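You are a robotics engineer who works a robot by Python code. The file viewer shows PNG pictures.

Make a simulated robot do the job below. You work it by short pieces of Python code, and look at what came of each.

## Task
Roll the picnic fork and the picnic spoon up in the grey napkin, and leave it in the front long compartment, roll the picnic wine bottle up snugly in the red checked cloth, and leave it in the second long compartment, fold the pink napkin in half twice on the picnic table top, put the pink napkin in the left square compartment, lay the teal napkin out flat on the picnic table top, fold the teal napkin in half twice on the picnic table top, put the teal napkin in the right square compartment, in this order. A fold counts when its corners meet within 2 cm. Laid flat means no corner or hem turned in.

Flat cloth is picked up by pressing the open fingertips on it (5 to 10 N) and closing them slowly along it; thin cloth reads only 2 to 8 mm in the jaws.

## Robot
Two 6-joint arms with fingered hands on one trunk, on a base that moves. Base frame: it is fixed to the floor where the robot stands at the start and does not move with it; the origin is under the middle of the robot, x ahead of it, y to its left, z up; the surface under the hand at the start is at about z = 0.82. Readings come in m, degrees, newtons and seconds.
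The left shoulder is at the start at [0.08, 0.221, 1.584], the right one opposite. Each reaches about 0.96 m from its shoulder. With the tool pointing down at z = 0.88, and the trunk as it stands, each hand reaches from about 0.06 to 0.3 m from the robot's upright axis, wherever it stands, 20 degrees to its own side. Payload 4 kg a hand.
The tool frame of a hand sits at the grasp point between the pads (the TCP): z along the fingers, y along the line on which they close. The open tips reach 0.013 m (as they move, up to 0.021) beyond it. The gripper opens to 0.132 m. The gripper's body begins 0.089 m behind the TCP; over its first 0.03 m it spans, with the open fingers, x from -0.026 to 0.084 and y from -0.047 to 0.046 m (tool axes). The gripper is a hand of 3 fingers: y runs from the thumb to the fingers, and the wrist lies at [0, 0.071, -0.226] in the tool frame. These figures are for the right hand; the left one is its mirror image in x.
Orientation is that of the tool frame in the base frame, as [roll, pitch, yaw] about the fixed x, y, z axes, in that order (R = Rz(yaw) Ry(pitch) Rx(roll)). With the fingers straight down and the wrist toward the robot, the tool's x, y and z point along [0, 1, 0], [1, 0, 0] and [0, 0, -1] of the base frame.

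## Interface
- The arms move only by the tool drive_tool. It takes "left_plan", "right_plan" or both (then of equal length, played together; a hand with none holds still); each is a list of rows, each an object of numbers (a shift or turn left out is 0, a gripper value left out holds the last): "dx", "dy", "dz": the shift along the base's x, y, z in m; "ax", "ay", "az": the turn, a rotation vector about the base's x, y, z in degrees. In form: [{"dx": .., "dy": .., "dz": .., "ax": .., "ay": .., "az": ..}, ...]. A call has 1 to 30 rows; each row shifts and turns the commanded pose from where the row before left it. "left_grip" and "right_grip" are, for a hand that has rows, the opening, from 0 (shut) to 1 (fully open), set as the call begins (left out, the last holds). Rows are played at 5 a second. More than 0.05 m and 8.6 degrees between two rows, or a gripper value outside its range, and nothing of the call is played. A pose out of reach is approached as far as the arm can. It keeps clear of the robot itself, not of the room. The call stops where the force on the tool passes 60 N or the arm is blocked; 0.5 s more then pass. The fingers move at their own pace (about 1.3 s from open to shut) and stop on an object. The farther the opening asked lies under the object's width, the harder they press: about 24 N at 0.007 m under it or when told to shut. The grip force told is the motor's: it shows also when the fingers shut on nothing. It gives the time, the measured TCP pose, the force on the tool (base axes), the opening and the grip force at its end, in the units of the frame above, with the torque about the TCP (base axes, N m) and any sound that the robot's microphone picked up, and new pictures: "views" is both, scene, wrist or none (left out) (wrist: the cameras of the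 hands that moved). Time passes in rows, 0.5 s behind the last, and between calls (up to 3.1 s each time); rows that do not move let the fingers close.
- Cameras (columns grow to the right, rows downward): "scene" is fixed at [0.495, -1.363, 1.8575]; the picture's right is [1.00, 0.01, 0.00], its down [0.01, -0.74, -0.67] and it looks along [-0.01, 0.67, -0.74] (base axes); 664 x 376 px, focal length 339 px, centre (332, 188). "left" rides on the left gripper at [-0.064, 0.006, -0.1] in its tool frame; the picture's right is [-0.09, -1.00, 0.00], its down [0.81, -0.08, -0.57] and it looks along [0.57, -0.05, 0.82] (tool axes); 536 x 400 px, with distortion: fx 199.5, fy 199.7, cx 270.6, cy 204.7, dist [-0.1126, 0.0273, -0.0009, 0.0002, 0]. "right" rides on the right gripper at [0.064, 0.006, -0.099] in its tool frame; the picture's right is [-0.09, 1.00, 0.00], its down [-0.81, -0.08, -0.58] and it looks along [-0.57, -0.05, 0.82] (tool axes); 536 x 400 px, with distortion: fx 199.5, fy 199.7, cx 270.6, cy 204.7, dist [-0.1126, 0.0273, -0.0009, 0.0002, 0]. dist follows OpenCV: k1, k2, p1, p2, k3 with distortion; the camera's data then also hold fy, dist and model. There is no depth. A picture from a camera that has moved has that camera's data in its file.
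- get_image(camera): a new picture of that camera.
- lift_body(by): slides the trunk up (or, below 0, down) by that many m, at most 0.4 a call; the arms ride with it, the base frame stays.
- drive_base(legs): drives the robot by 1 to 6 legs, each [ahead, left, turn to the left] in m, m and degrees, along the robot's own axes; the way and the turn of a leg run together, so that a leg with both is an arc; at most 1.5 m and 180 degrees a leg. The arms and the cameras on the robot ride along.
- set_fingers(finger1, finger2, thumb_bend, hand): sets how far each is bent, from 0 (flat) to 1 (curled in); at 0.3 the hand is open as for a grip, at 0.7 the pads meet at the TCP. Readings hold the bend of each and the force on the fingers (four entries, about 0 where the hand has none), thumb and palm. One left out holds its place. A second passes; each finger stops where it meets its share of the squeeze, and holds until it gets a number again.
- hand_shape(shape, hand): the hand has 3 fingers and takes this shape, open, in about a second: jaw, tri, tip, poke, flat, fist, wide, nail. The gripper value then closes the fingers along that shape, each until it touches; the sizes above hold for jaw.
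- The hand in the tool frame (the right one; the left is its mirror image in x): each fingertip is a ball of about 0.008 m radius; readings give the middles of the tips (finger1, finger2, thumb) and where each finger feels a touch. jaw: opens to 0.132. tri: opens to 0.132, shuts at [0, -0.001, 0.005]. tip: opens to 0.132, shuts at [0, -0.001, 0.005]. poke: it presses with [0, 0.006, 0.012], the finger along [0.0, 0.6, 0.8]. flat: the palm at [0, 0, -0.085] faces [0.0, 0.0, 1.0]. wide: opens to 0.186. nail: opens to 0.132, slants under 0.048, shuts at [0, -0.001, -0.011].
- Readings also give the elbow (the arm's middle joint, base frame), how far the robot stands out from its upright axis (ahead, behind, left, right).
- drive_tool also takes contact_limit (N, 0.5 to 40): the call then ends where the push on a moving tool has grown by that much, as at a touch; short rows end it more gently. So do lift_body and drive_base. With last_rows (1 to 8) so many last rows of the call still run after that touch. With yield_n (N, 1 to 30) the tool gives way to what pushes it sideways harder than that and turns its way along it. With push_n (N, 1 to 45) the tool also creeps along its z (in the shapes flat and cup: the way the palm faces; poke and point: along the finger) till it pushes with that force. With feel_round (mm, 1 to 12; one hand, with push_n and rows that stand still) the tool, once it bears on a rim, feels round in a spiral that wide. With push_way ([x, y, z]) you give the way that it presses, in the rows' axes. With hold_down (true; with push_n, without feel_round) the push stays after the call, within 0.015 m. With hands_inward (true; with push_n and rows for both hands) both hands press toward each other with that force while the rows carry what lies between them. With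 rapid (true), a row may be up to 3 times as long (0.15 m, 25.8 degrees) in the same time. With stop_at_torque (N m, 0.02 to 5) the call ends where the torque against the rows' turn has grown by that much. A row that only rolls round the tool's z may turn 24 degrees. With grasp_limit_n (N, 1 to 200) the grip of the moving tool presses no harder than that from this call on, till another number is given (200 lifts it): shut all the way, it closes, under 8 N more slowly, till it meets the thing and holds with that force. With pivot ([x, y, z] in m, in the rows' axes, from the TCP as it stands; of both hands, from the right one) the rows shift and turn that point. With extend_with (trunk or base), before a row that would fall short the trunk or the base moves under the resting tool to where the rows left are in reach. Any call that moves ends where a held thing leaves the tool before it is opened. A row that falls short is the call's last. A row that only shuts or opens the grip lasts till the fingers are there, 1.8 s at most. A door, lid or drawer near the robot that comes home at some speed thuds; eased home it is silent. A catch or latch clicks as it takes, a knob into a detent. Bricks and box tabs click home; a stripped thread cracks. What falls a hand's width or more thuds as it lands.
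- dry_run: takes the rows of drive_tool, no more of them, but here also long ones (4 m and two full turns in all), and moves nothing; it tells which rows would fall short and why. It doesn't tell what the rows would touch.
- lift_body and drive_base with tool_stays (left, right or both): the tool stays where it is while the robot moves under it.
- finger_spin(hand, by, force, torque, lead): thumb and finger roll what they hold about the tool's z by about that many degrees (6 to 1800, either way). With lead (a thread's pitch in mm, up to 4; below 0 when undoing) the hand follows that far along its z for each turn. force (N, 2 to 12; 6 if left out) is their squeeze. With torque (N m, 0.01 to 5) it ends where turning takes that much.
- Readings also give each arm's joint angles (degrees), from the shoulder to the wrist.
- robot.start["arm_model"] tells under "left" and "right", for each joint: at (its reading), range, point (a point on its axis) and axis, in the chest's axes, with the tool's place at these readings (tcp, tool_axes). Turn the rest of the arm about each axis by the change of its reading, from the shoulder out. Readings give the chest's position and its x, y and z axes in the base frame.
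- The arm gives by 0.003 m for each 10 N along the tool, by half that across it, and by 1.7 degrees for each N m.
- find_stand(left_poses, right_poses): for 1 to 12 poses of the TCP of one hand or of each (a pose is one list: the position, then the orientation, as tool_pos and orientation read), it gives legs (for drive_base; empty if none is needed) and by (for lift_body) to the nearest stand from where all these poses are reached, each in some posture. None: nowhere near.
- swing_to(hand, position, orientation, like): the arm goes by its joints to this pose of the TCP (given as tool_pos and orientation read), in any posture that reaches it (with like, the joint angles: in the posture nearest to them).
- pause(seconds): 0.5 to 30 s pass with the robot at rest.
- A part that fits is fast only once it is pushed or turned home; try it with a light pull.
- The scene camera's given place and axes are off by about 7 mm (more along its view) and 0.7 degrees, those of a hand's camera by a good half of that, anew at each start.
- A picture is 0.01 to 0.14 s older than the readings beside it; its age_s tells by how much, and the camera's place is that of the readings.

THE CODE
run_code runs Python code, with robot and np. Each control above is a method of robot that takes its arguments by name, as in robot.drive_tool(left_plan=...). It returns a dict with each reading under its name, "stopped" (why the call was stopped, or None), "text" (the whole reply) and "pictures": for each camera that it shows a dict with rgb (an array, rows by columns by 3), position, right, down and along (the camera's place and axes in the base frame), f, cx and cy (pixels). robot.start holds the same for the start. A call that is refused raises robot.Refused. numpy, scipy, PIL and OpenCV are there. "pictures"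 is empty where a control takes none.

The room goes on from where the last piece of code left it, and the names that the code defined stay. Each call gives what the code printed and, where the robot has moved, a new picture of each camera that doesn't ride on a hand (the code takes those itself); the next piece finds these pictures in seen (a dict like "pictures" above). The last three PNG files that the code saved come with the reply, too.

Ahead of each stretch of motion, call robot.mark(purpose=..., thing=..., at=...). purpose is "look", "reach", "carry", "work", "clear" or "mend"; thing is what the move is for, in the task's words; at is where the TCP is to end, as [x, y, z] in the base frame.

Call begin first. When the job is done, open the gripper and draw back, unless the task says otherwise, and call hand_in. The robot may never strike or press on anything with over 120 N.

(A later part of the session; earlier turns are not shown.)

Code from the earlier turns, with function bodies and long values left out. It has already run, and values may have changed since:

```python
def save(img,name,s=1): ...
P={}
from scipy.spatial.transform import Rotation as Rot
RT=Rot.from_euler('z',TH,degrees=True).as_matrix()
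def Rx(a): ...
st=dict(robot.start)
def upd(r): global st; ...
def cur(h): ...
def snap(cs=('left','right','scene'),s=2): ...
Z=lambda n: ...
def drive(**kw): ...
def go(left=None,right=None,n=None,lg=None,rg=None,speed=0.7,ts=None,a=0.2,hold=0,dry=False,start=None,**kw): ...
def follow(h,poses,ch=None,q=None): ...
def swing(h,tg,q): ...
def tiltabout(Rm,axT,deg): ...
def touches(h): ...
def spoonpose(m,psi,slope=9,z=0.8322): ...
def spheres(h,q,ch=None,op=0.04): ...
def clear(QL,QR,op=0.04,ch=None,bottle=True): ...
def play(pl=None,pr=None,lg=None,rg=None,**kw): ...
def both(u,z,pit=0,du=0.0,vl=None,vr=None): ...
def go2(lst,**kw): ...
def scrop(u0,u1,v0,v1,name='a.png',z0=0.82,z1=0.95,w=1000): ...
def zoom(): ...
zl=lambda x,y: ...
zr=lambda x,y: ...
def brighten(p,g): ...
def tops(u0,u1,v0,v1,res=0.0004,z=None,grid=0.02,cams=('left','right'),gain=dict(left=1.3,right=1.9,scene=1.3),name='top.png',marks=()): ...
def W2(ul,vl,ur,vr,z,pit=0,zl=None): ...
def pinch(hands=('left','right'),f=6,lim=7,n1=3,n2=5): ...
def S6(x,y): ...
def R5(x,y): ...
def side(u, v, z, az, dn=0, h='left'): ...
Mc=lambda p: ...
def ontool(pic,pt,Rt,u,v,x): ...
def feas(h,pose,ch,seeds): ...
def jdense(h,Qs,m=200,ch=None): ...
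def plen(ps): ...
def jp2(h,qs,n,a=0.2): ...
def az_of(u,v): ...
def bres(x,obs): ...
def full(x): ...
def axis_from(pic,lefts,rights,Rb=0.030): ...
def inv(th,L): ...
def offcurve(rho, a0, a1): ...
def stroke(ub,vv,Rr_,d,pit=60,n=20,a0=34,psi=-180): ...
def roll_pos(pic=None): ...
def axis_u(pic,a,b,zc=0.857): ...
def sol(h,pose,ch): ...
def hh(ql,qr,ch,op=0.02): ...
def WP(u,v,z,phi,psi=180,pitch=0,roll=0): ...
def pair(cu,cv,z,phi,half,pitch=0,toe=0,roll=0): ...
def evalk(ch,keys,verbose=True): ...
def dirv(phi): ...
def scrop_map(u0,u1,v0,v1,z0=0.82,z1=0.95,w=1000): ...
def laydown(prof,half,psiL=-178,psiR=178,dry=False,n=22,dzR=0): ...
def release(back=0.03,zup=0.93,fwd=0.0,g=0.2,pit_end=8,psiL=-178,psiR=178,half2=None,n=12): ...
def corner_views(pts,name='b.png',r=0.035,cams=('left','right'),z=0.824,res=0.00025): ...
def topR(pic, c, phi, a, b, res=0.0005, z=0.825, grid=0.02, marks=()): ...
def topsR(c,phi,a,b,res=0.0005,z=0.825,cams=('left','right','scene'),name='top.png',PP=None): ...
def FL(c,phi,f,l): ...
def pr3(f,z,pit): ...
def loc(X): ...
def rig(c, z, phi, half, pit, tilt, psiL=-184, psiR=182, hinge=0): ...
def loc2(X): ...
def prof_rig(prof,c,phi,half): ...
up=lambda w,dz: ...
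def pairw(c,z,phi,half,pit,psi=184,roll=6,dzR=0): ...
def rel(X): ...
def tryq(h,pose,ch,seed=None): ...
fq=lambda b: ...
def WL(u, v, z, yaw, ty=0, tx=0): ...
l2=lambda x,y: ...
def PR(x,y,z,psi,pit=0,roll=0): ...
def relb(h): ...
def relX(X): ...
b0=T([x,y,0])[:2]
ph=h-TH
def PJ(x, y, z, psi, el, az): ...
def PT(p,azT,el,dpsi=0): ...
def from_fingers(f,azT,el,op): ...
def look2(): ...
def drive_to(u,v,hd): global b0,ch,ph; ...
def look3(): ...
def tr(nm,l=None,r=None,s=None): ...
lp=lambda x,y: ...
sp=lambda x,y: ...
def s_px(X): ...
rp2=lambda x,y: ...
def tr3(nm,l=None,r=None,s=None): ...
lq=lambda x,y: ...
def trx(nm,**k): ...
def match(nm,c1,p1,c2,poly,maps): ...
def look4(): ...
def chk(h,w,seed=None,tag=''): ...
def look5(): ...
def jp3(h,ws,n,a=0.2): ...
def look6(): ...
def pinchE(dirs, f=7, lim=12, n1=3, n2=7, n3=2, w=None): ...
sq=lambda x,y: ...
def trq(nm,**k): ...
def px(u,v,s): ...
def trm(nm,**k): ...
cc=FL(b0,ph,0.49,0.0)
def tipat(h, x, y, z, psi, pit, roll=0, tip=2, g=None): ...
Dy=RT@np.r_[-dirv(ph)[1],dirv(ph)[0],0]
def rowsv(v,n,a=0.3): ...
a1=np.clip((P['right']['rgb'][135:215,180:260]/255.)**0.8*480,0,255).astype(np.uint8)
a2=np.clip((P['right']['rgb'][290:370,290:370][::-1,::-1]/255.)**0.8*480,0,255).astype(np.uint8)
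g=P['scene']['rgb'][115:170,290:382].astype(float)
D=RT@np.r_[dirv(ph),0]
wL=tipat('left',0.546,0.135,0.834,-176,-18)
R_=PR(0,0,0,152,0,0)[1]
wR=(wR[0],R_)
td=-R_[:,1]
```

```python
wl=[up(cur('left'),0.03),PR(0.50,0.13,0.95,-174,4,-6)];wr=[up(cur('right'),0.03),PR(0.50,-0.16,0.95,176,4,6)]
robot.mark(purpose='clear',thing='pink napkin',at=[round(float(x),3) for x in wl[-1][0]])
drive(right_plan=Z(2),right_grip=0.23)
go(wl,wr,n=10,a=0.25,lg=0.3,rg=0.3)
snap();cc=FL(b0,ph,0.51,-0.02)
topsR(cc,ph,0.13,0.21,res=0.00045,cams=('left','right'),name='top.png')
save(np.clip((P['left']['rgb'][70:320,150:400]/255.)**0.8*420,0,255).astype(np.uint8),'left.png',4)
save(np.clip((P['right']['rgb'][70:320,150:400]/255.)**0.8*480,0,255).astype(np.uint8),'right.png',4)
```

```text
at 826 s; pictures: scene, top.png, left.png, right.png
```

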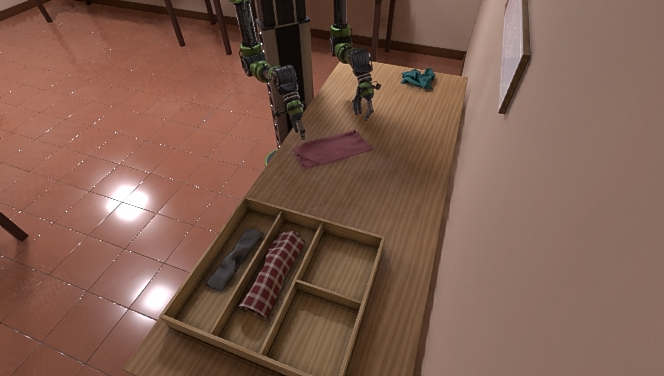

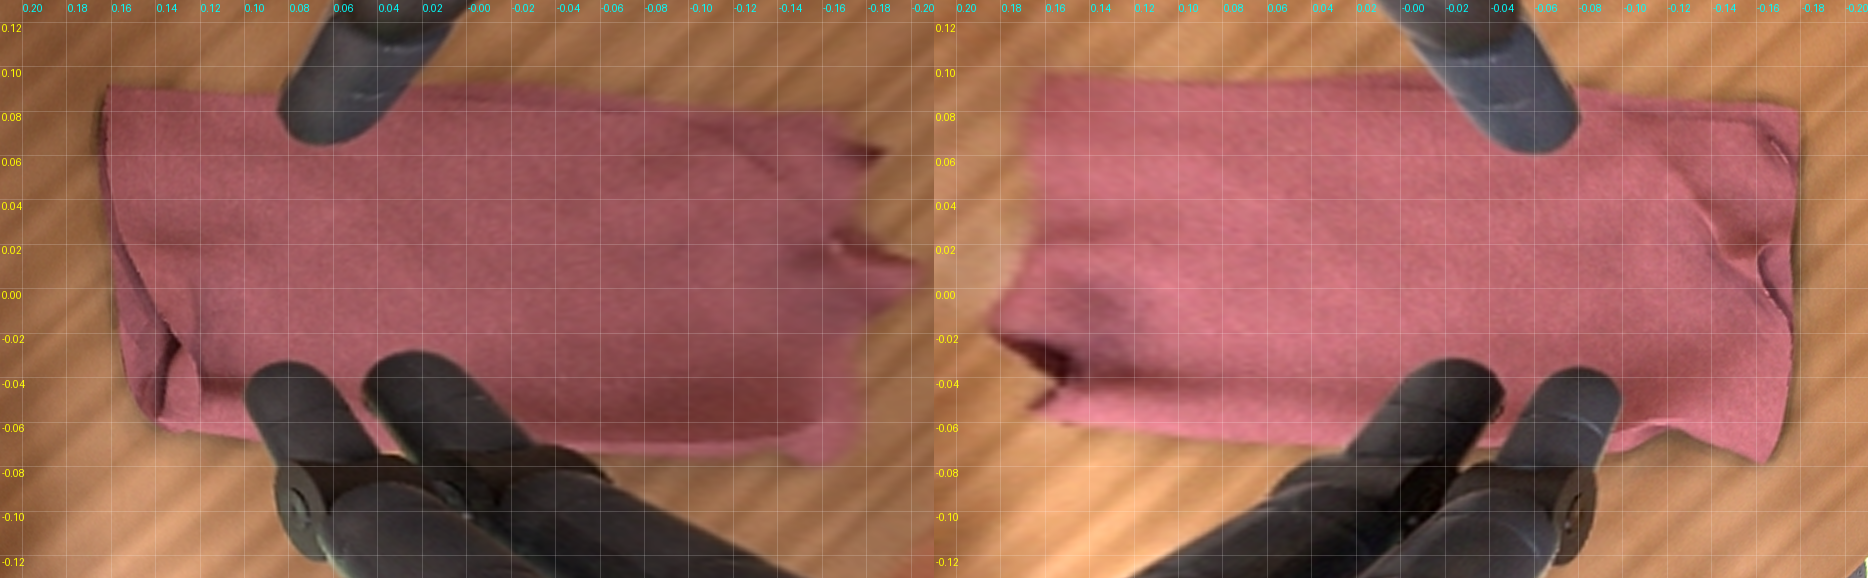

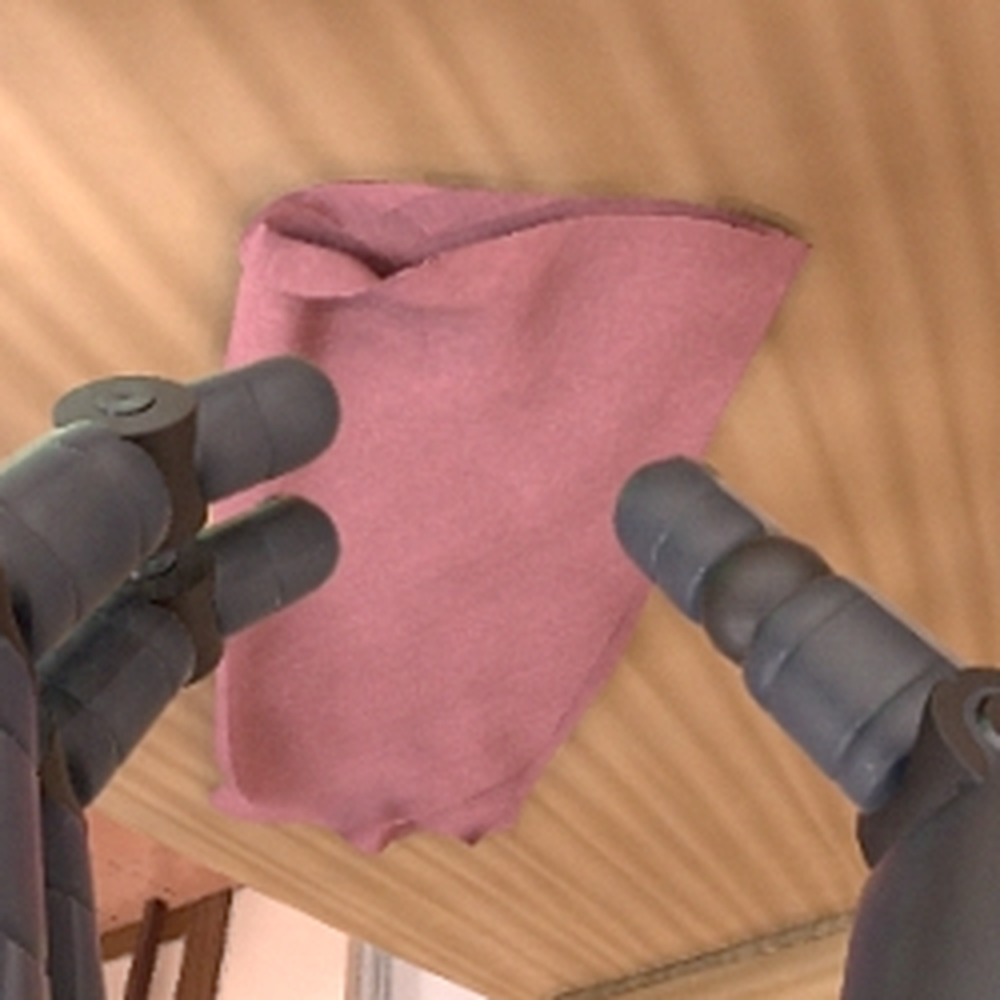

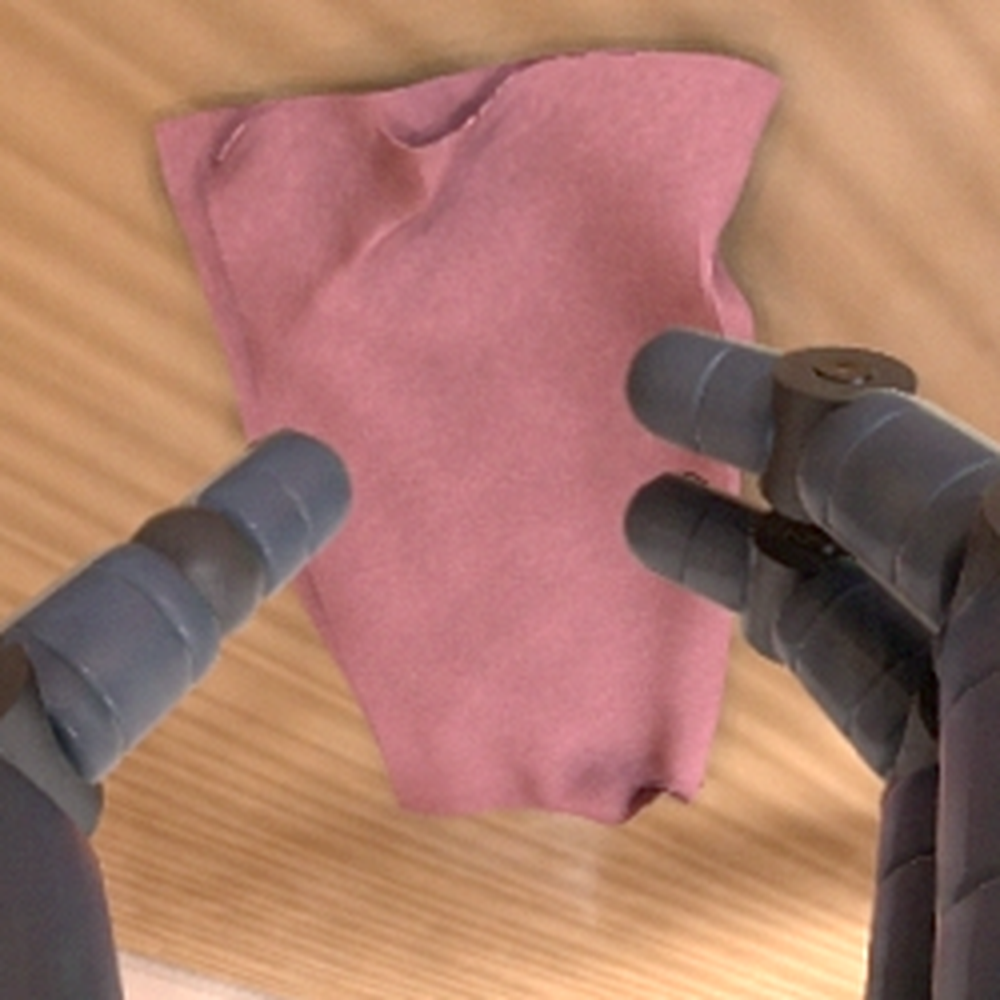

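```python
def PRy(x,y,z,psi,ty):
    # thumb side raised by ty degrees
    p,R=PR(x,y,z,psi,0,0);return p,Rot.from_rotvec(R[:,0]*np.radians(-ty)).as_matrix()@R
wR=PRy(0.5365,-0.152,0.8395,140,5);print((wR[1]@[0,-1,0]).round(3))
if (wR[1]@[0,-1,0])[2]<0:
    def PRy(x,y,z,psi,ty):
        p,R=PR(x,y,z,psi,0,0);return p,Rot.from_rotvec(R[:,0]*np.radians(ty)).as_matrix()@R
    wR=PRy(0.5365,-0.152,0.8395,140,5);print((wR[1]@[0,-1,0]).round(3))
robot.mark(purpose='mend',thing='pink napkin',at=[round(float(x),3) for x in wR[0]])
go(None,[up(wR,0.03),wR],n=9,a=0.3)
drive(right_plan=Z(3),push_n=3,hold_down=True)
def tipz(h):
    p,R=cur(h);return [relX(p+R@np.array(t)) for t in st[h+'_fingertips']]
print(tipz('right'),st['right_bend'],st['right_force'])
r=upd(robot.set_fingers(thumb_bend=0.36,hand='right'));print(tipz('right'),st['right_bend'],st['right_force'])
snap();topsR(cc,ph,0.13,0.21,res=0.00045,cams=('left','right'),name='top.png')
save(np.clip((P['right']['rgb'][110:290,110:400]/255.)**0.8*480,0,255).astype(np.uint8),'right.png',4)
```

```text
[-0.243 -0.966 -0.087]
[-0.243 -0.966  0.087]
[array([ 0.508, -0.144,  0.832]), array([ 0.523, -0.127,  0.832]), array([ 0.558, -0.171,  0.837])] [0.58, 0.58, 0.58] [0.4, 0.5, 3.6]
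[array([ 0.508, -0.144,  0.832]), array([ 0.523, -0.126,  0.831]), array([ 0.585, -0.194,  0.841])] [0.58, 0.58, 0.36] [-0.2, -0.1, 2.5]
at 830 s; pictures: scene, left.png, top.png, right.png
```

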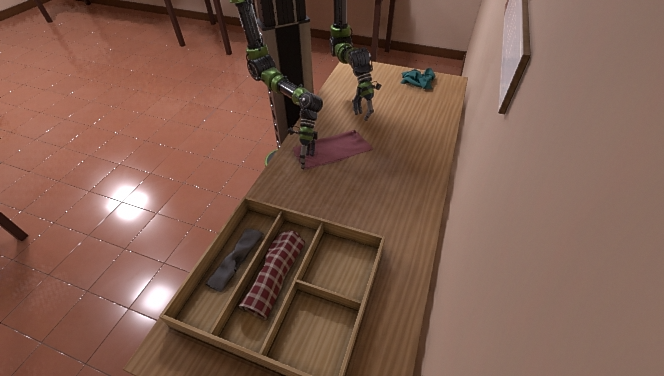

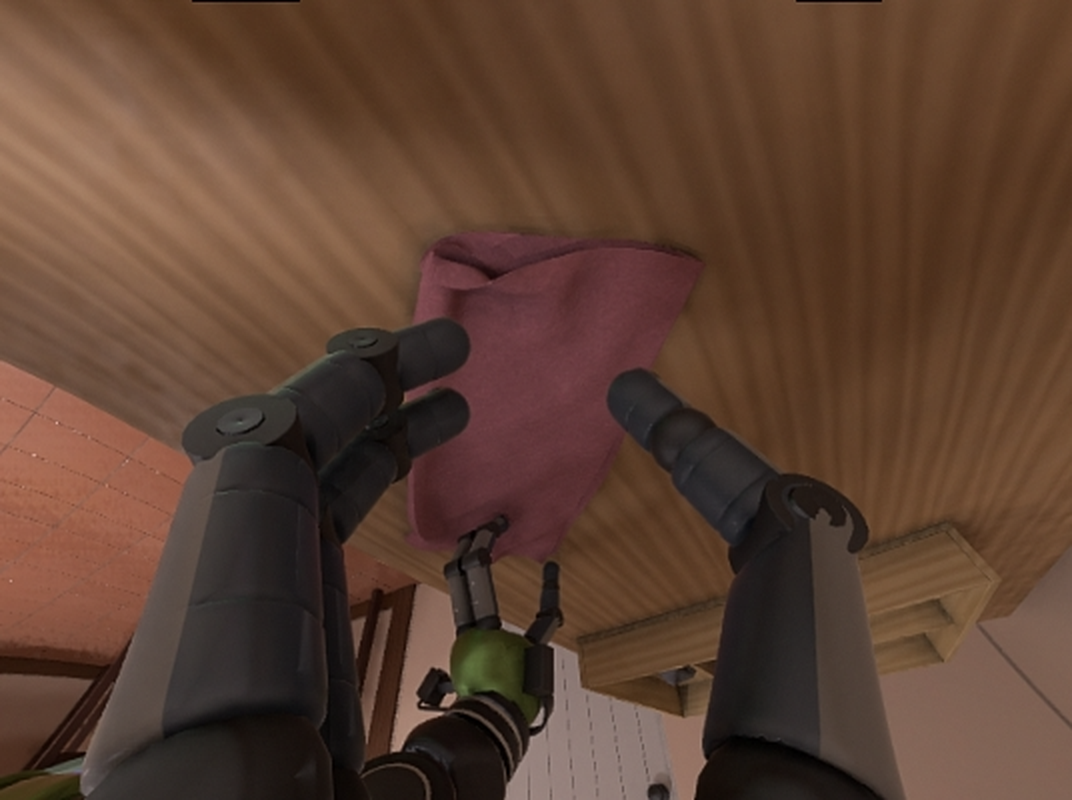

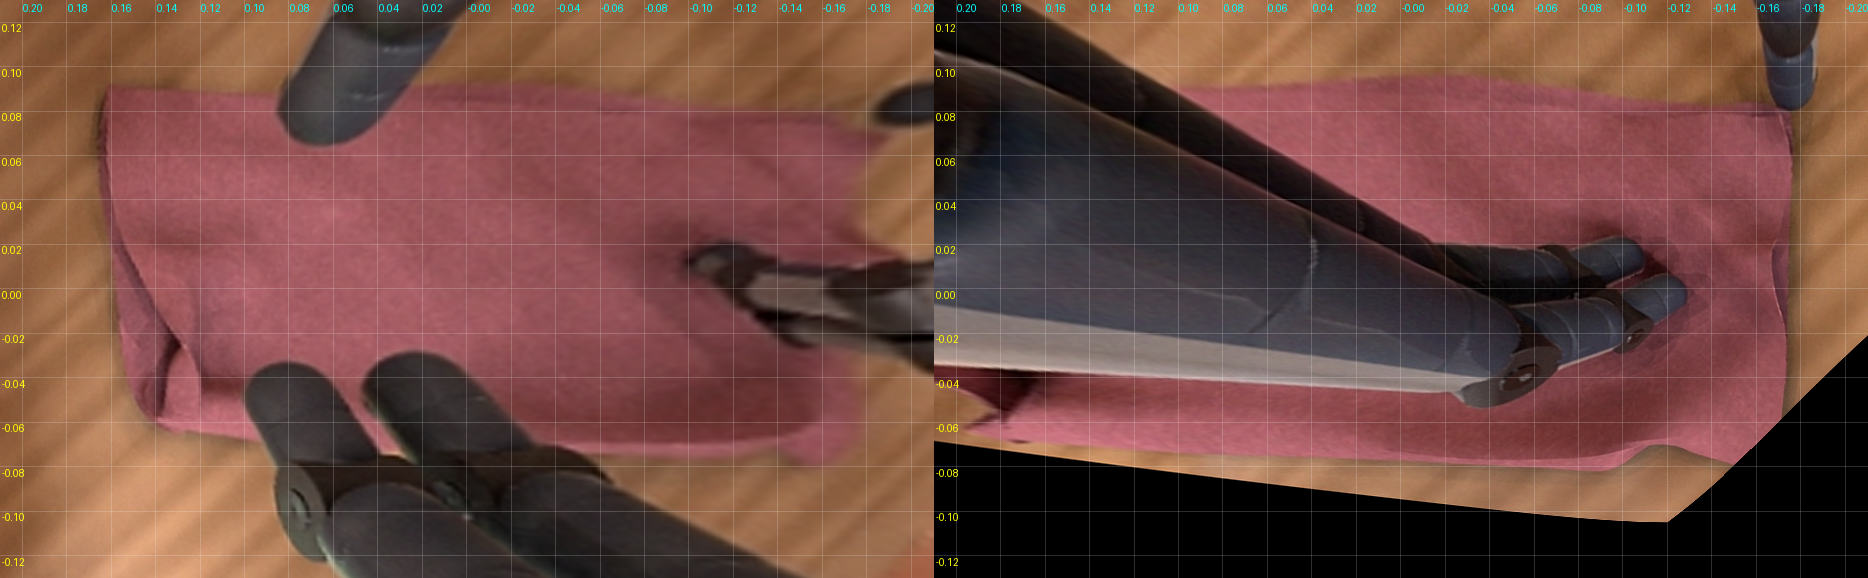

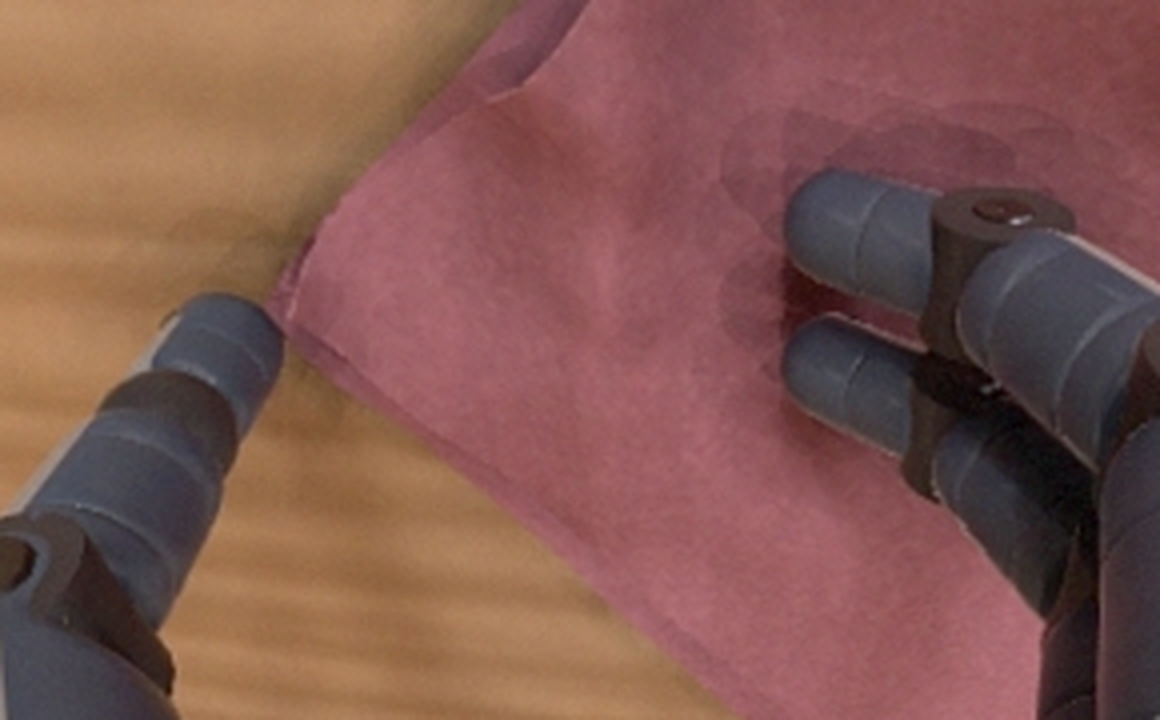

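```python
wl=[tipat('left',0.468,0.062,0.865,-176,-18),tipat('left',0.468,0.062,0.840,-176,-18),tipat('left',0.467,0.085,0.8365,-176,-18),tipat('left',0.464,0.152,0.835,-176,-18),tipat('left',0.47,0.165,0.86,-176,-12),PR(0.49,0.14,0.94,-174,4,-6)]
robot.mark(purpose='mend',thing='pink napkin',at=[round(float(x),3) for x in wl[3][0]])
go(wl,None,n=22,ts=[0,3,4.2,5.4,9,10.3,12.5],a=0.15)
print(st['left_force'],st['right_force'])
snap();topsR(cc,ph,0.13,0.21,res=0.00045,cams=('left','right'),name='top.png')
save(np.clip((P['left']['rgb'][70:320,150:400]/255.)**0.8*420,0,255).astype(np.uint8),'left.png',4)
save(np.clip((P['right']['rgb'][110:400,110:400]/255.)**0.8*480,0,255).astype(np.uint8),'right.png',3.5)
```

```text
[0.1, -0.3, -0.4] [0.6, 0.7, 4.4]
at 835 s; pictures: scene, top.png, left.png, right.png
```

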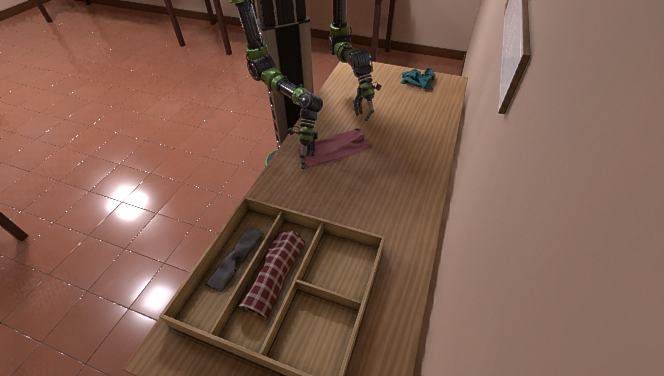

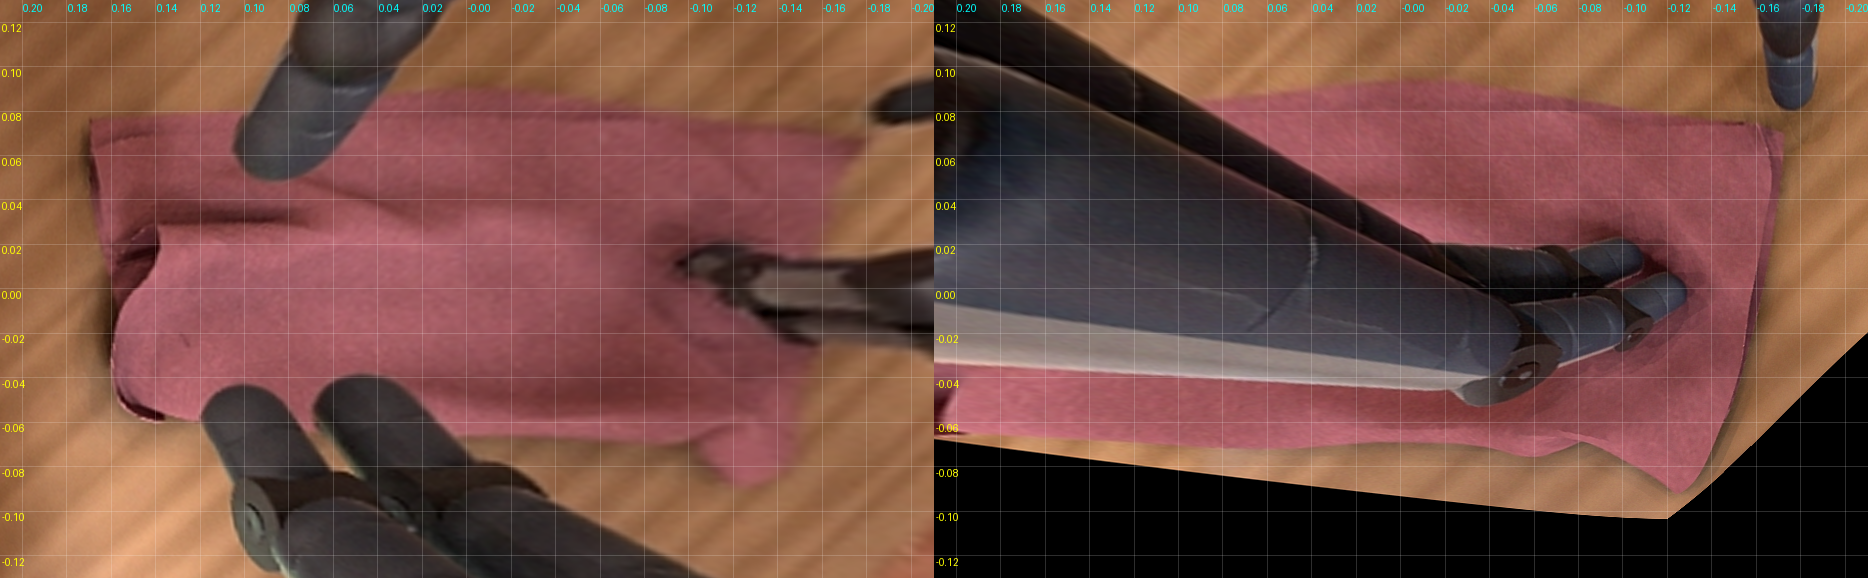

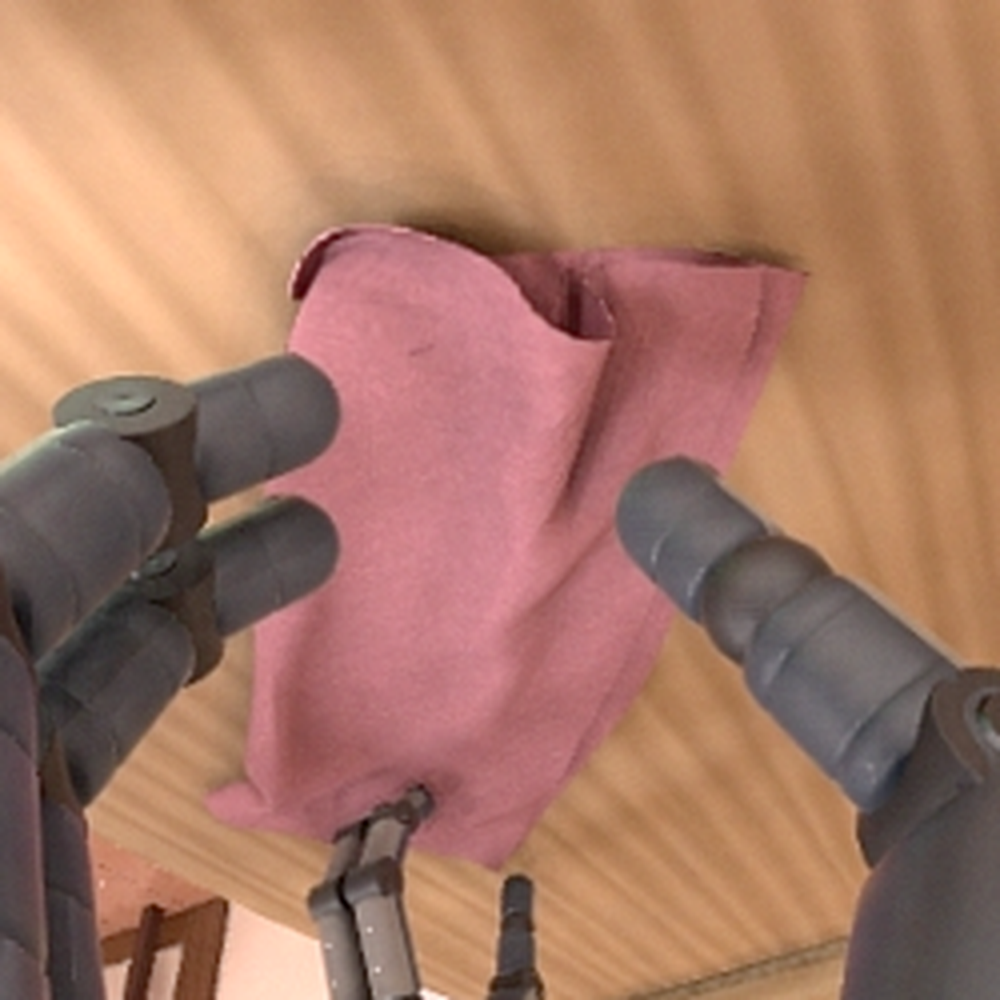

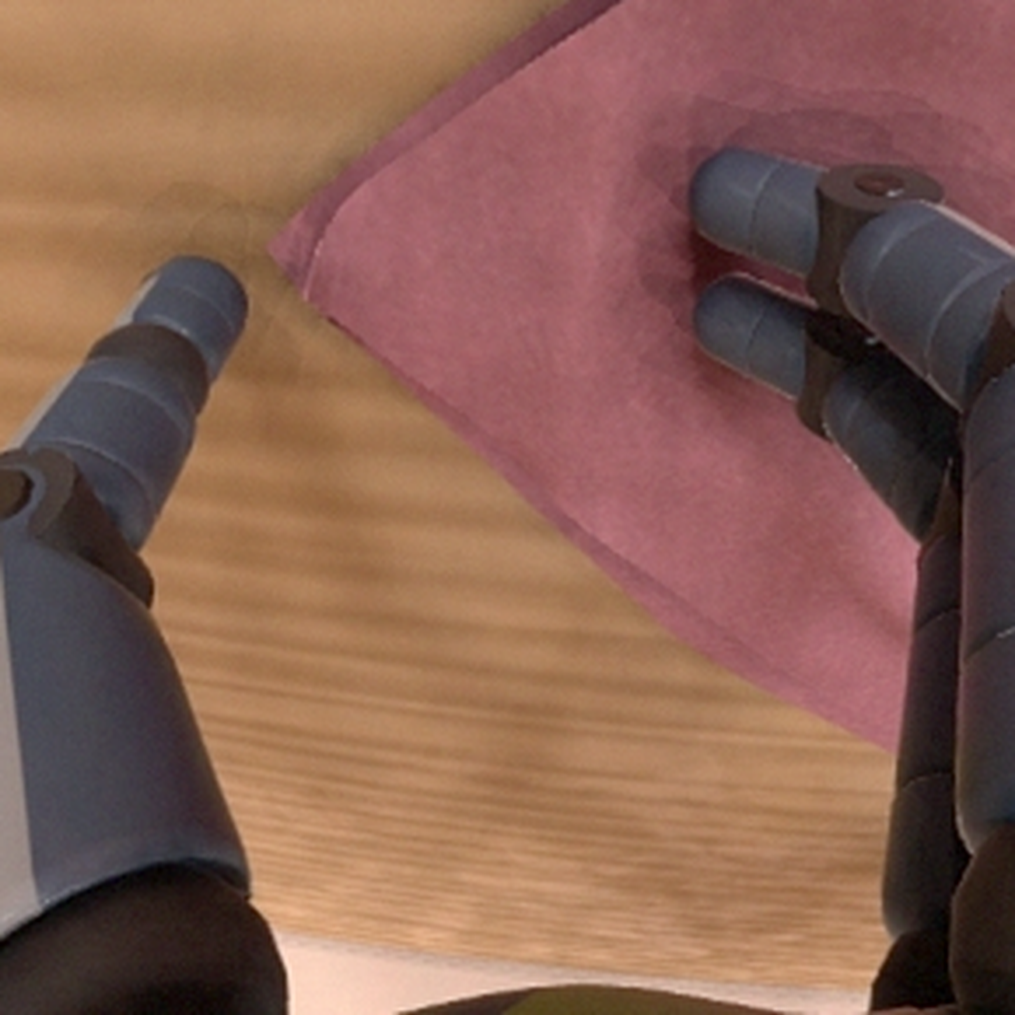

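```python
wL=PR(0.526,0.124,0.840,-178,-2,0)
robot.mark(purpose='mend',thing='pink napkin',at=[round(float(x),3) for x in wL[0]])
go([up(wL,0.035),wL],None,n=8,a=0.3,lg=0.42)
drive(left_plan=Z(3),push_n=4);print(tipz('left'),st['left_force'])
drive(left_plan=Z(5),left_grip=0.68,push_n=4);print(tipz('left'),st['left_force'],st['left_opening'])
snap();topsR(cc,ph,0.13,0.21,res=0.00045,cams=('left','right'),name='top.png')
save(np.clip((P['left']['rgb']/255.)**0.8*420,0,255).astype(np.uint8),'left.png',2)
```

```text
[array([0.489, 0.135, 0.832]), array([0.489, 0.11 , 0.832]), array([0.561, 0.125, 0.831])] [-0.1, -0.7, 0.9]
[array([0.49 , 0.134, 0.832]), array([0.491, 0.109, 0.832]), array([0.568, 0.125, 0.831])] [1.0, -1.0, 3.2] 0.0598
at 841 s; pictures: scene, right.png, top.png, left.png
```

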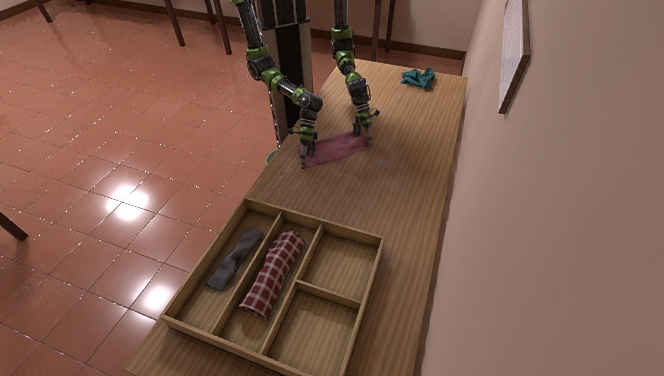

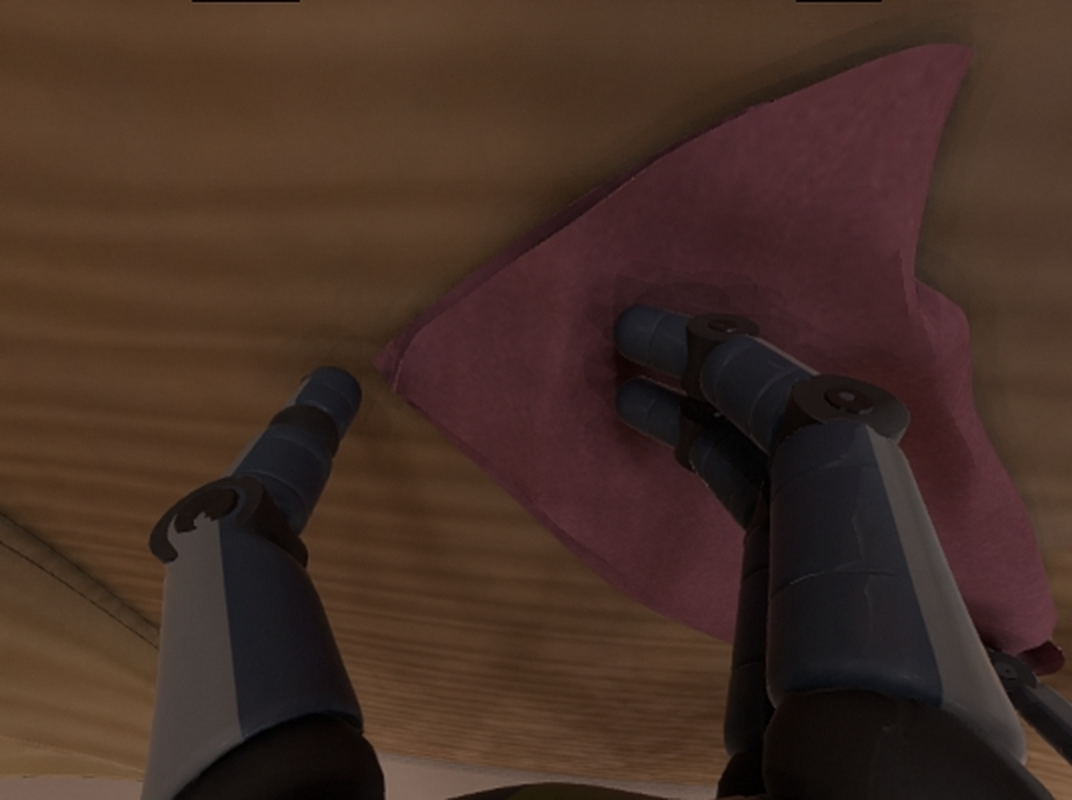

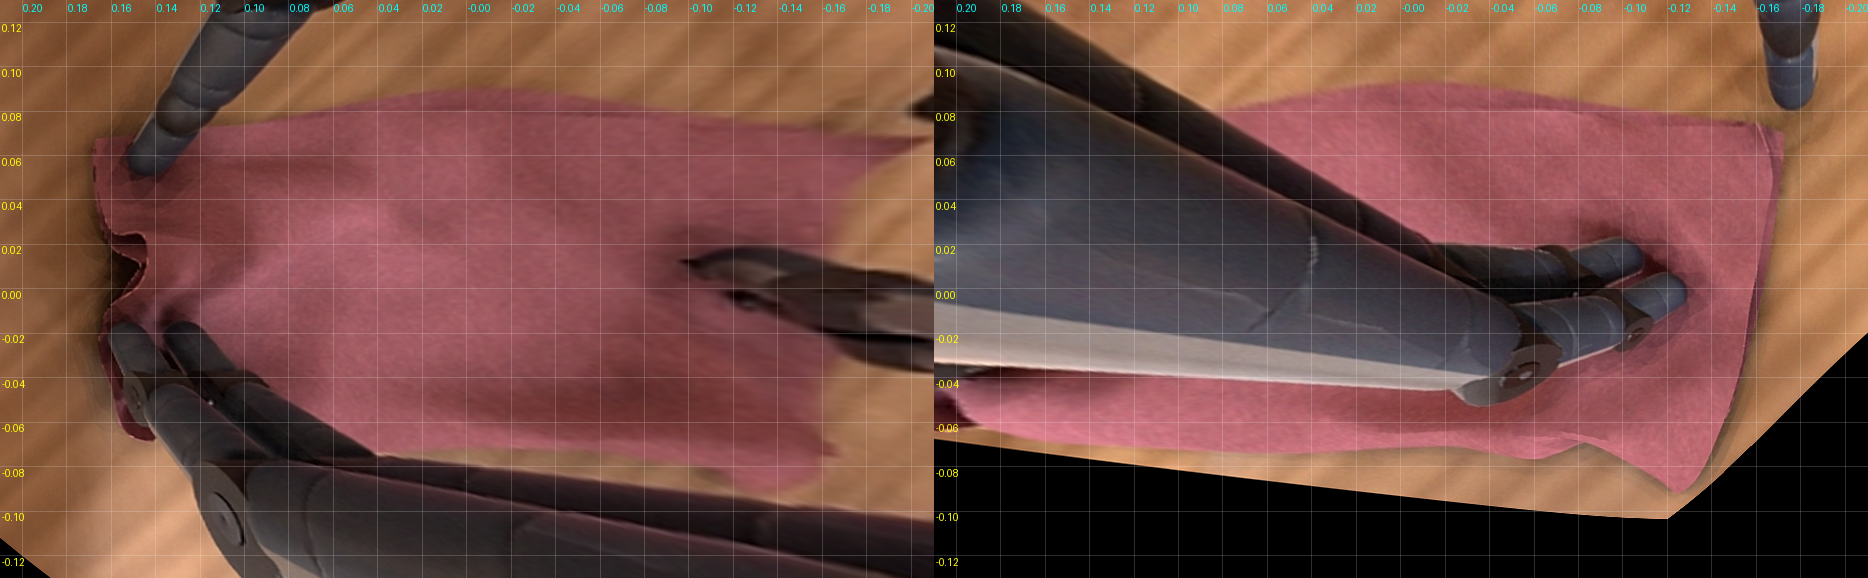

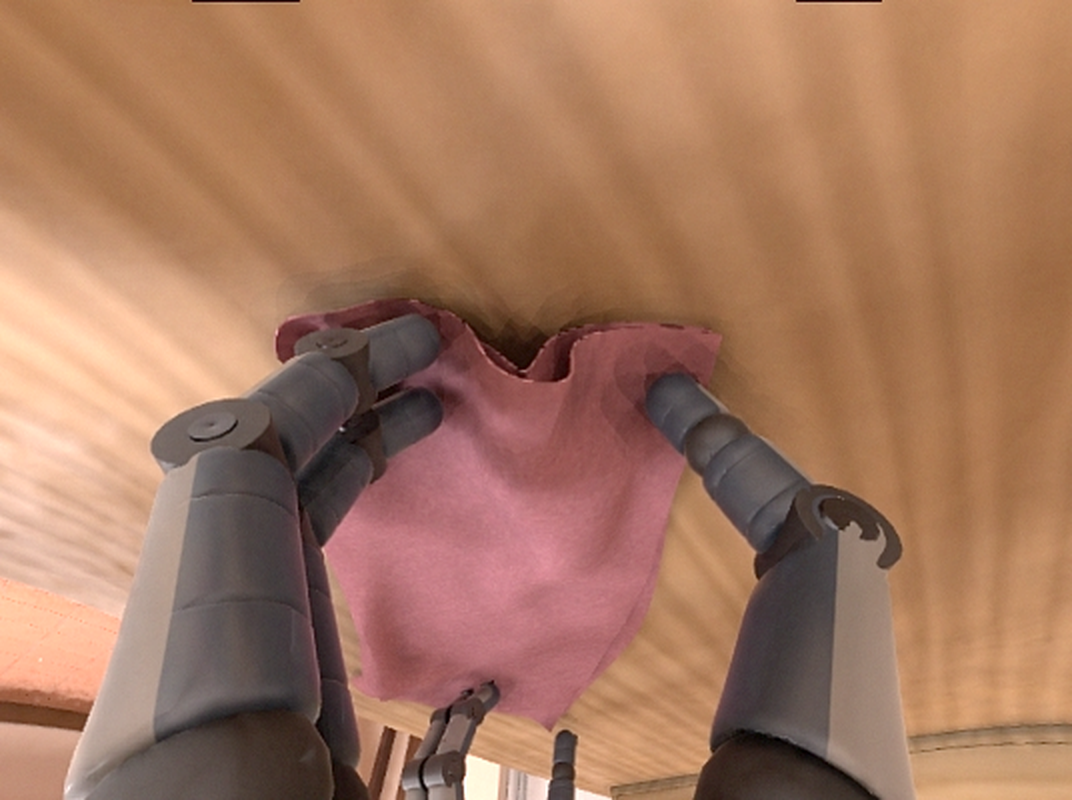

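```python
drive(left_plan=[dict(dz=0.0006)]*5+Z(2));print(tipz('left'),st['left_force'],st['left_opening'])
snap(['left']);save(np.clip((P['left']['rgb']/255.)**0.8*420,0,255).astype(np.uint8),'left.png',2)
```

```text
[array([0.489, 0.136, 0.832]), array([0.49 , 0.111, 0.832]), array([0.565, 0.126, 0.831])] [0.7, -1.0, 0.7] 0.059
at 842 s; pictures: scene, left.png
```

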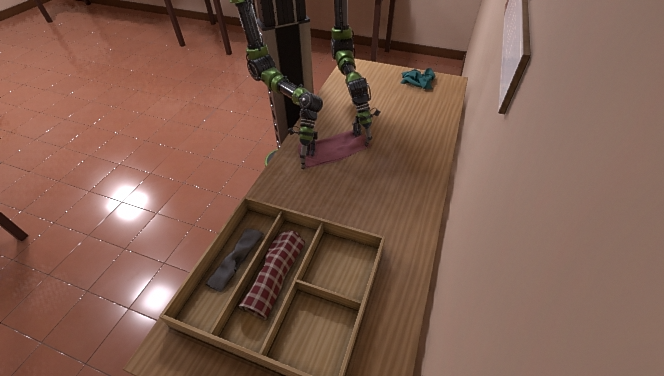

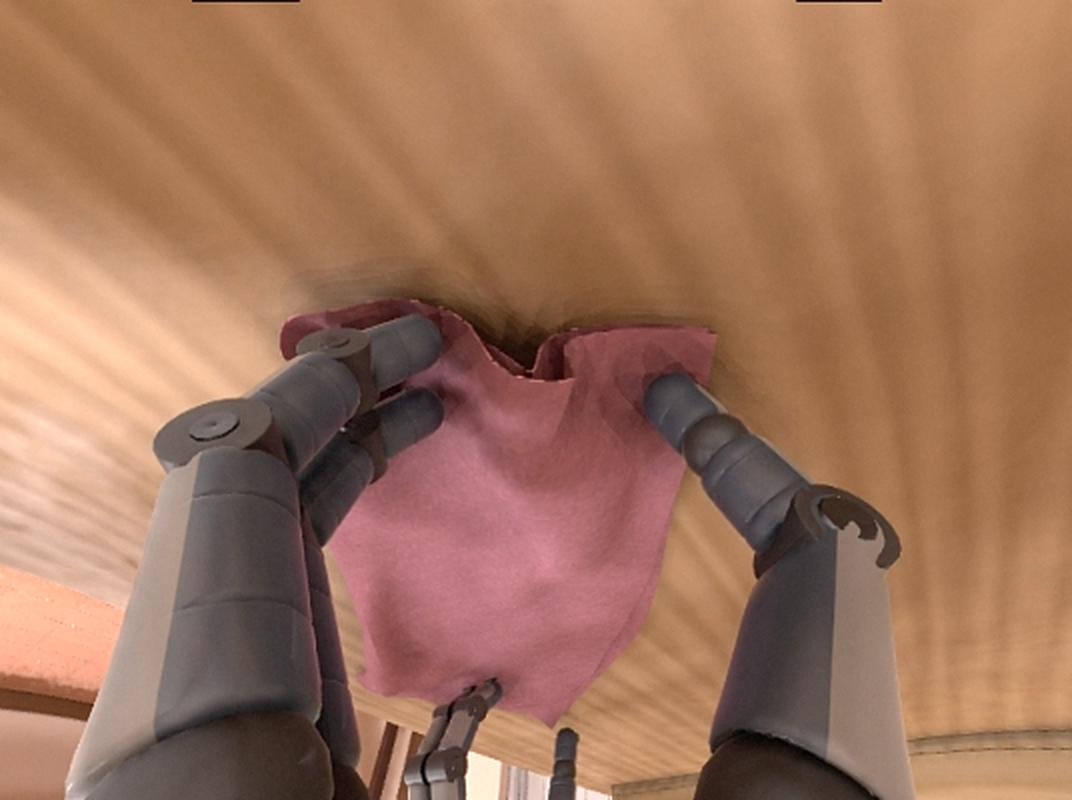

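```python
print(st['left_bend'],st['left_finger forces'],st['left_grip_force'])
r=upd(robot.set_fingers(thumb_bend=0.35,hand='left'));print(tipz('left'),st['left_bend'],st['left_force'],r['stopped'])
snap();topsR(cc,ph,0.13,0.21,res=0.00045,cams=('left','right'),name='top.png')
save(np.clip((P['left']['rgb']/255.)**0.8*420,0,255).astype(np.uint8),'left.png',2)
```

```text
[0.53, 0.53, 0.51] [0.0, 0.0, 0.1, 0.0, 0.1, 0.1] 0.0
[array([0.488, 0.134, 0.833]), array([0.489, 0.109, 0.833]), array([0.59 , 0.125, 0.831])] [0.53, 0.53, 0.35] [-0.7, 0.9, 2.8] None
at 844 s; pictures: scene, right.png, top.png, left.png
```

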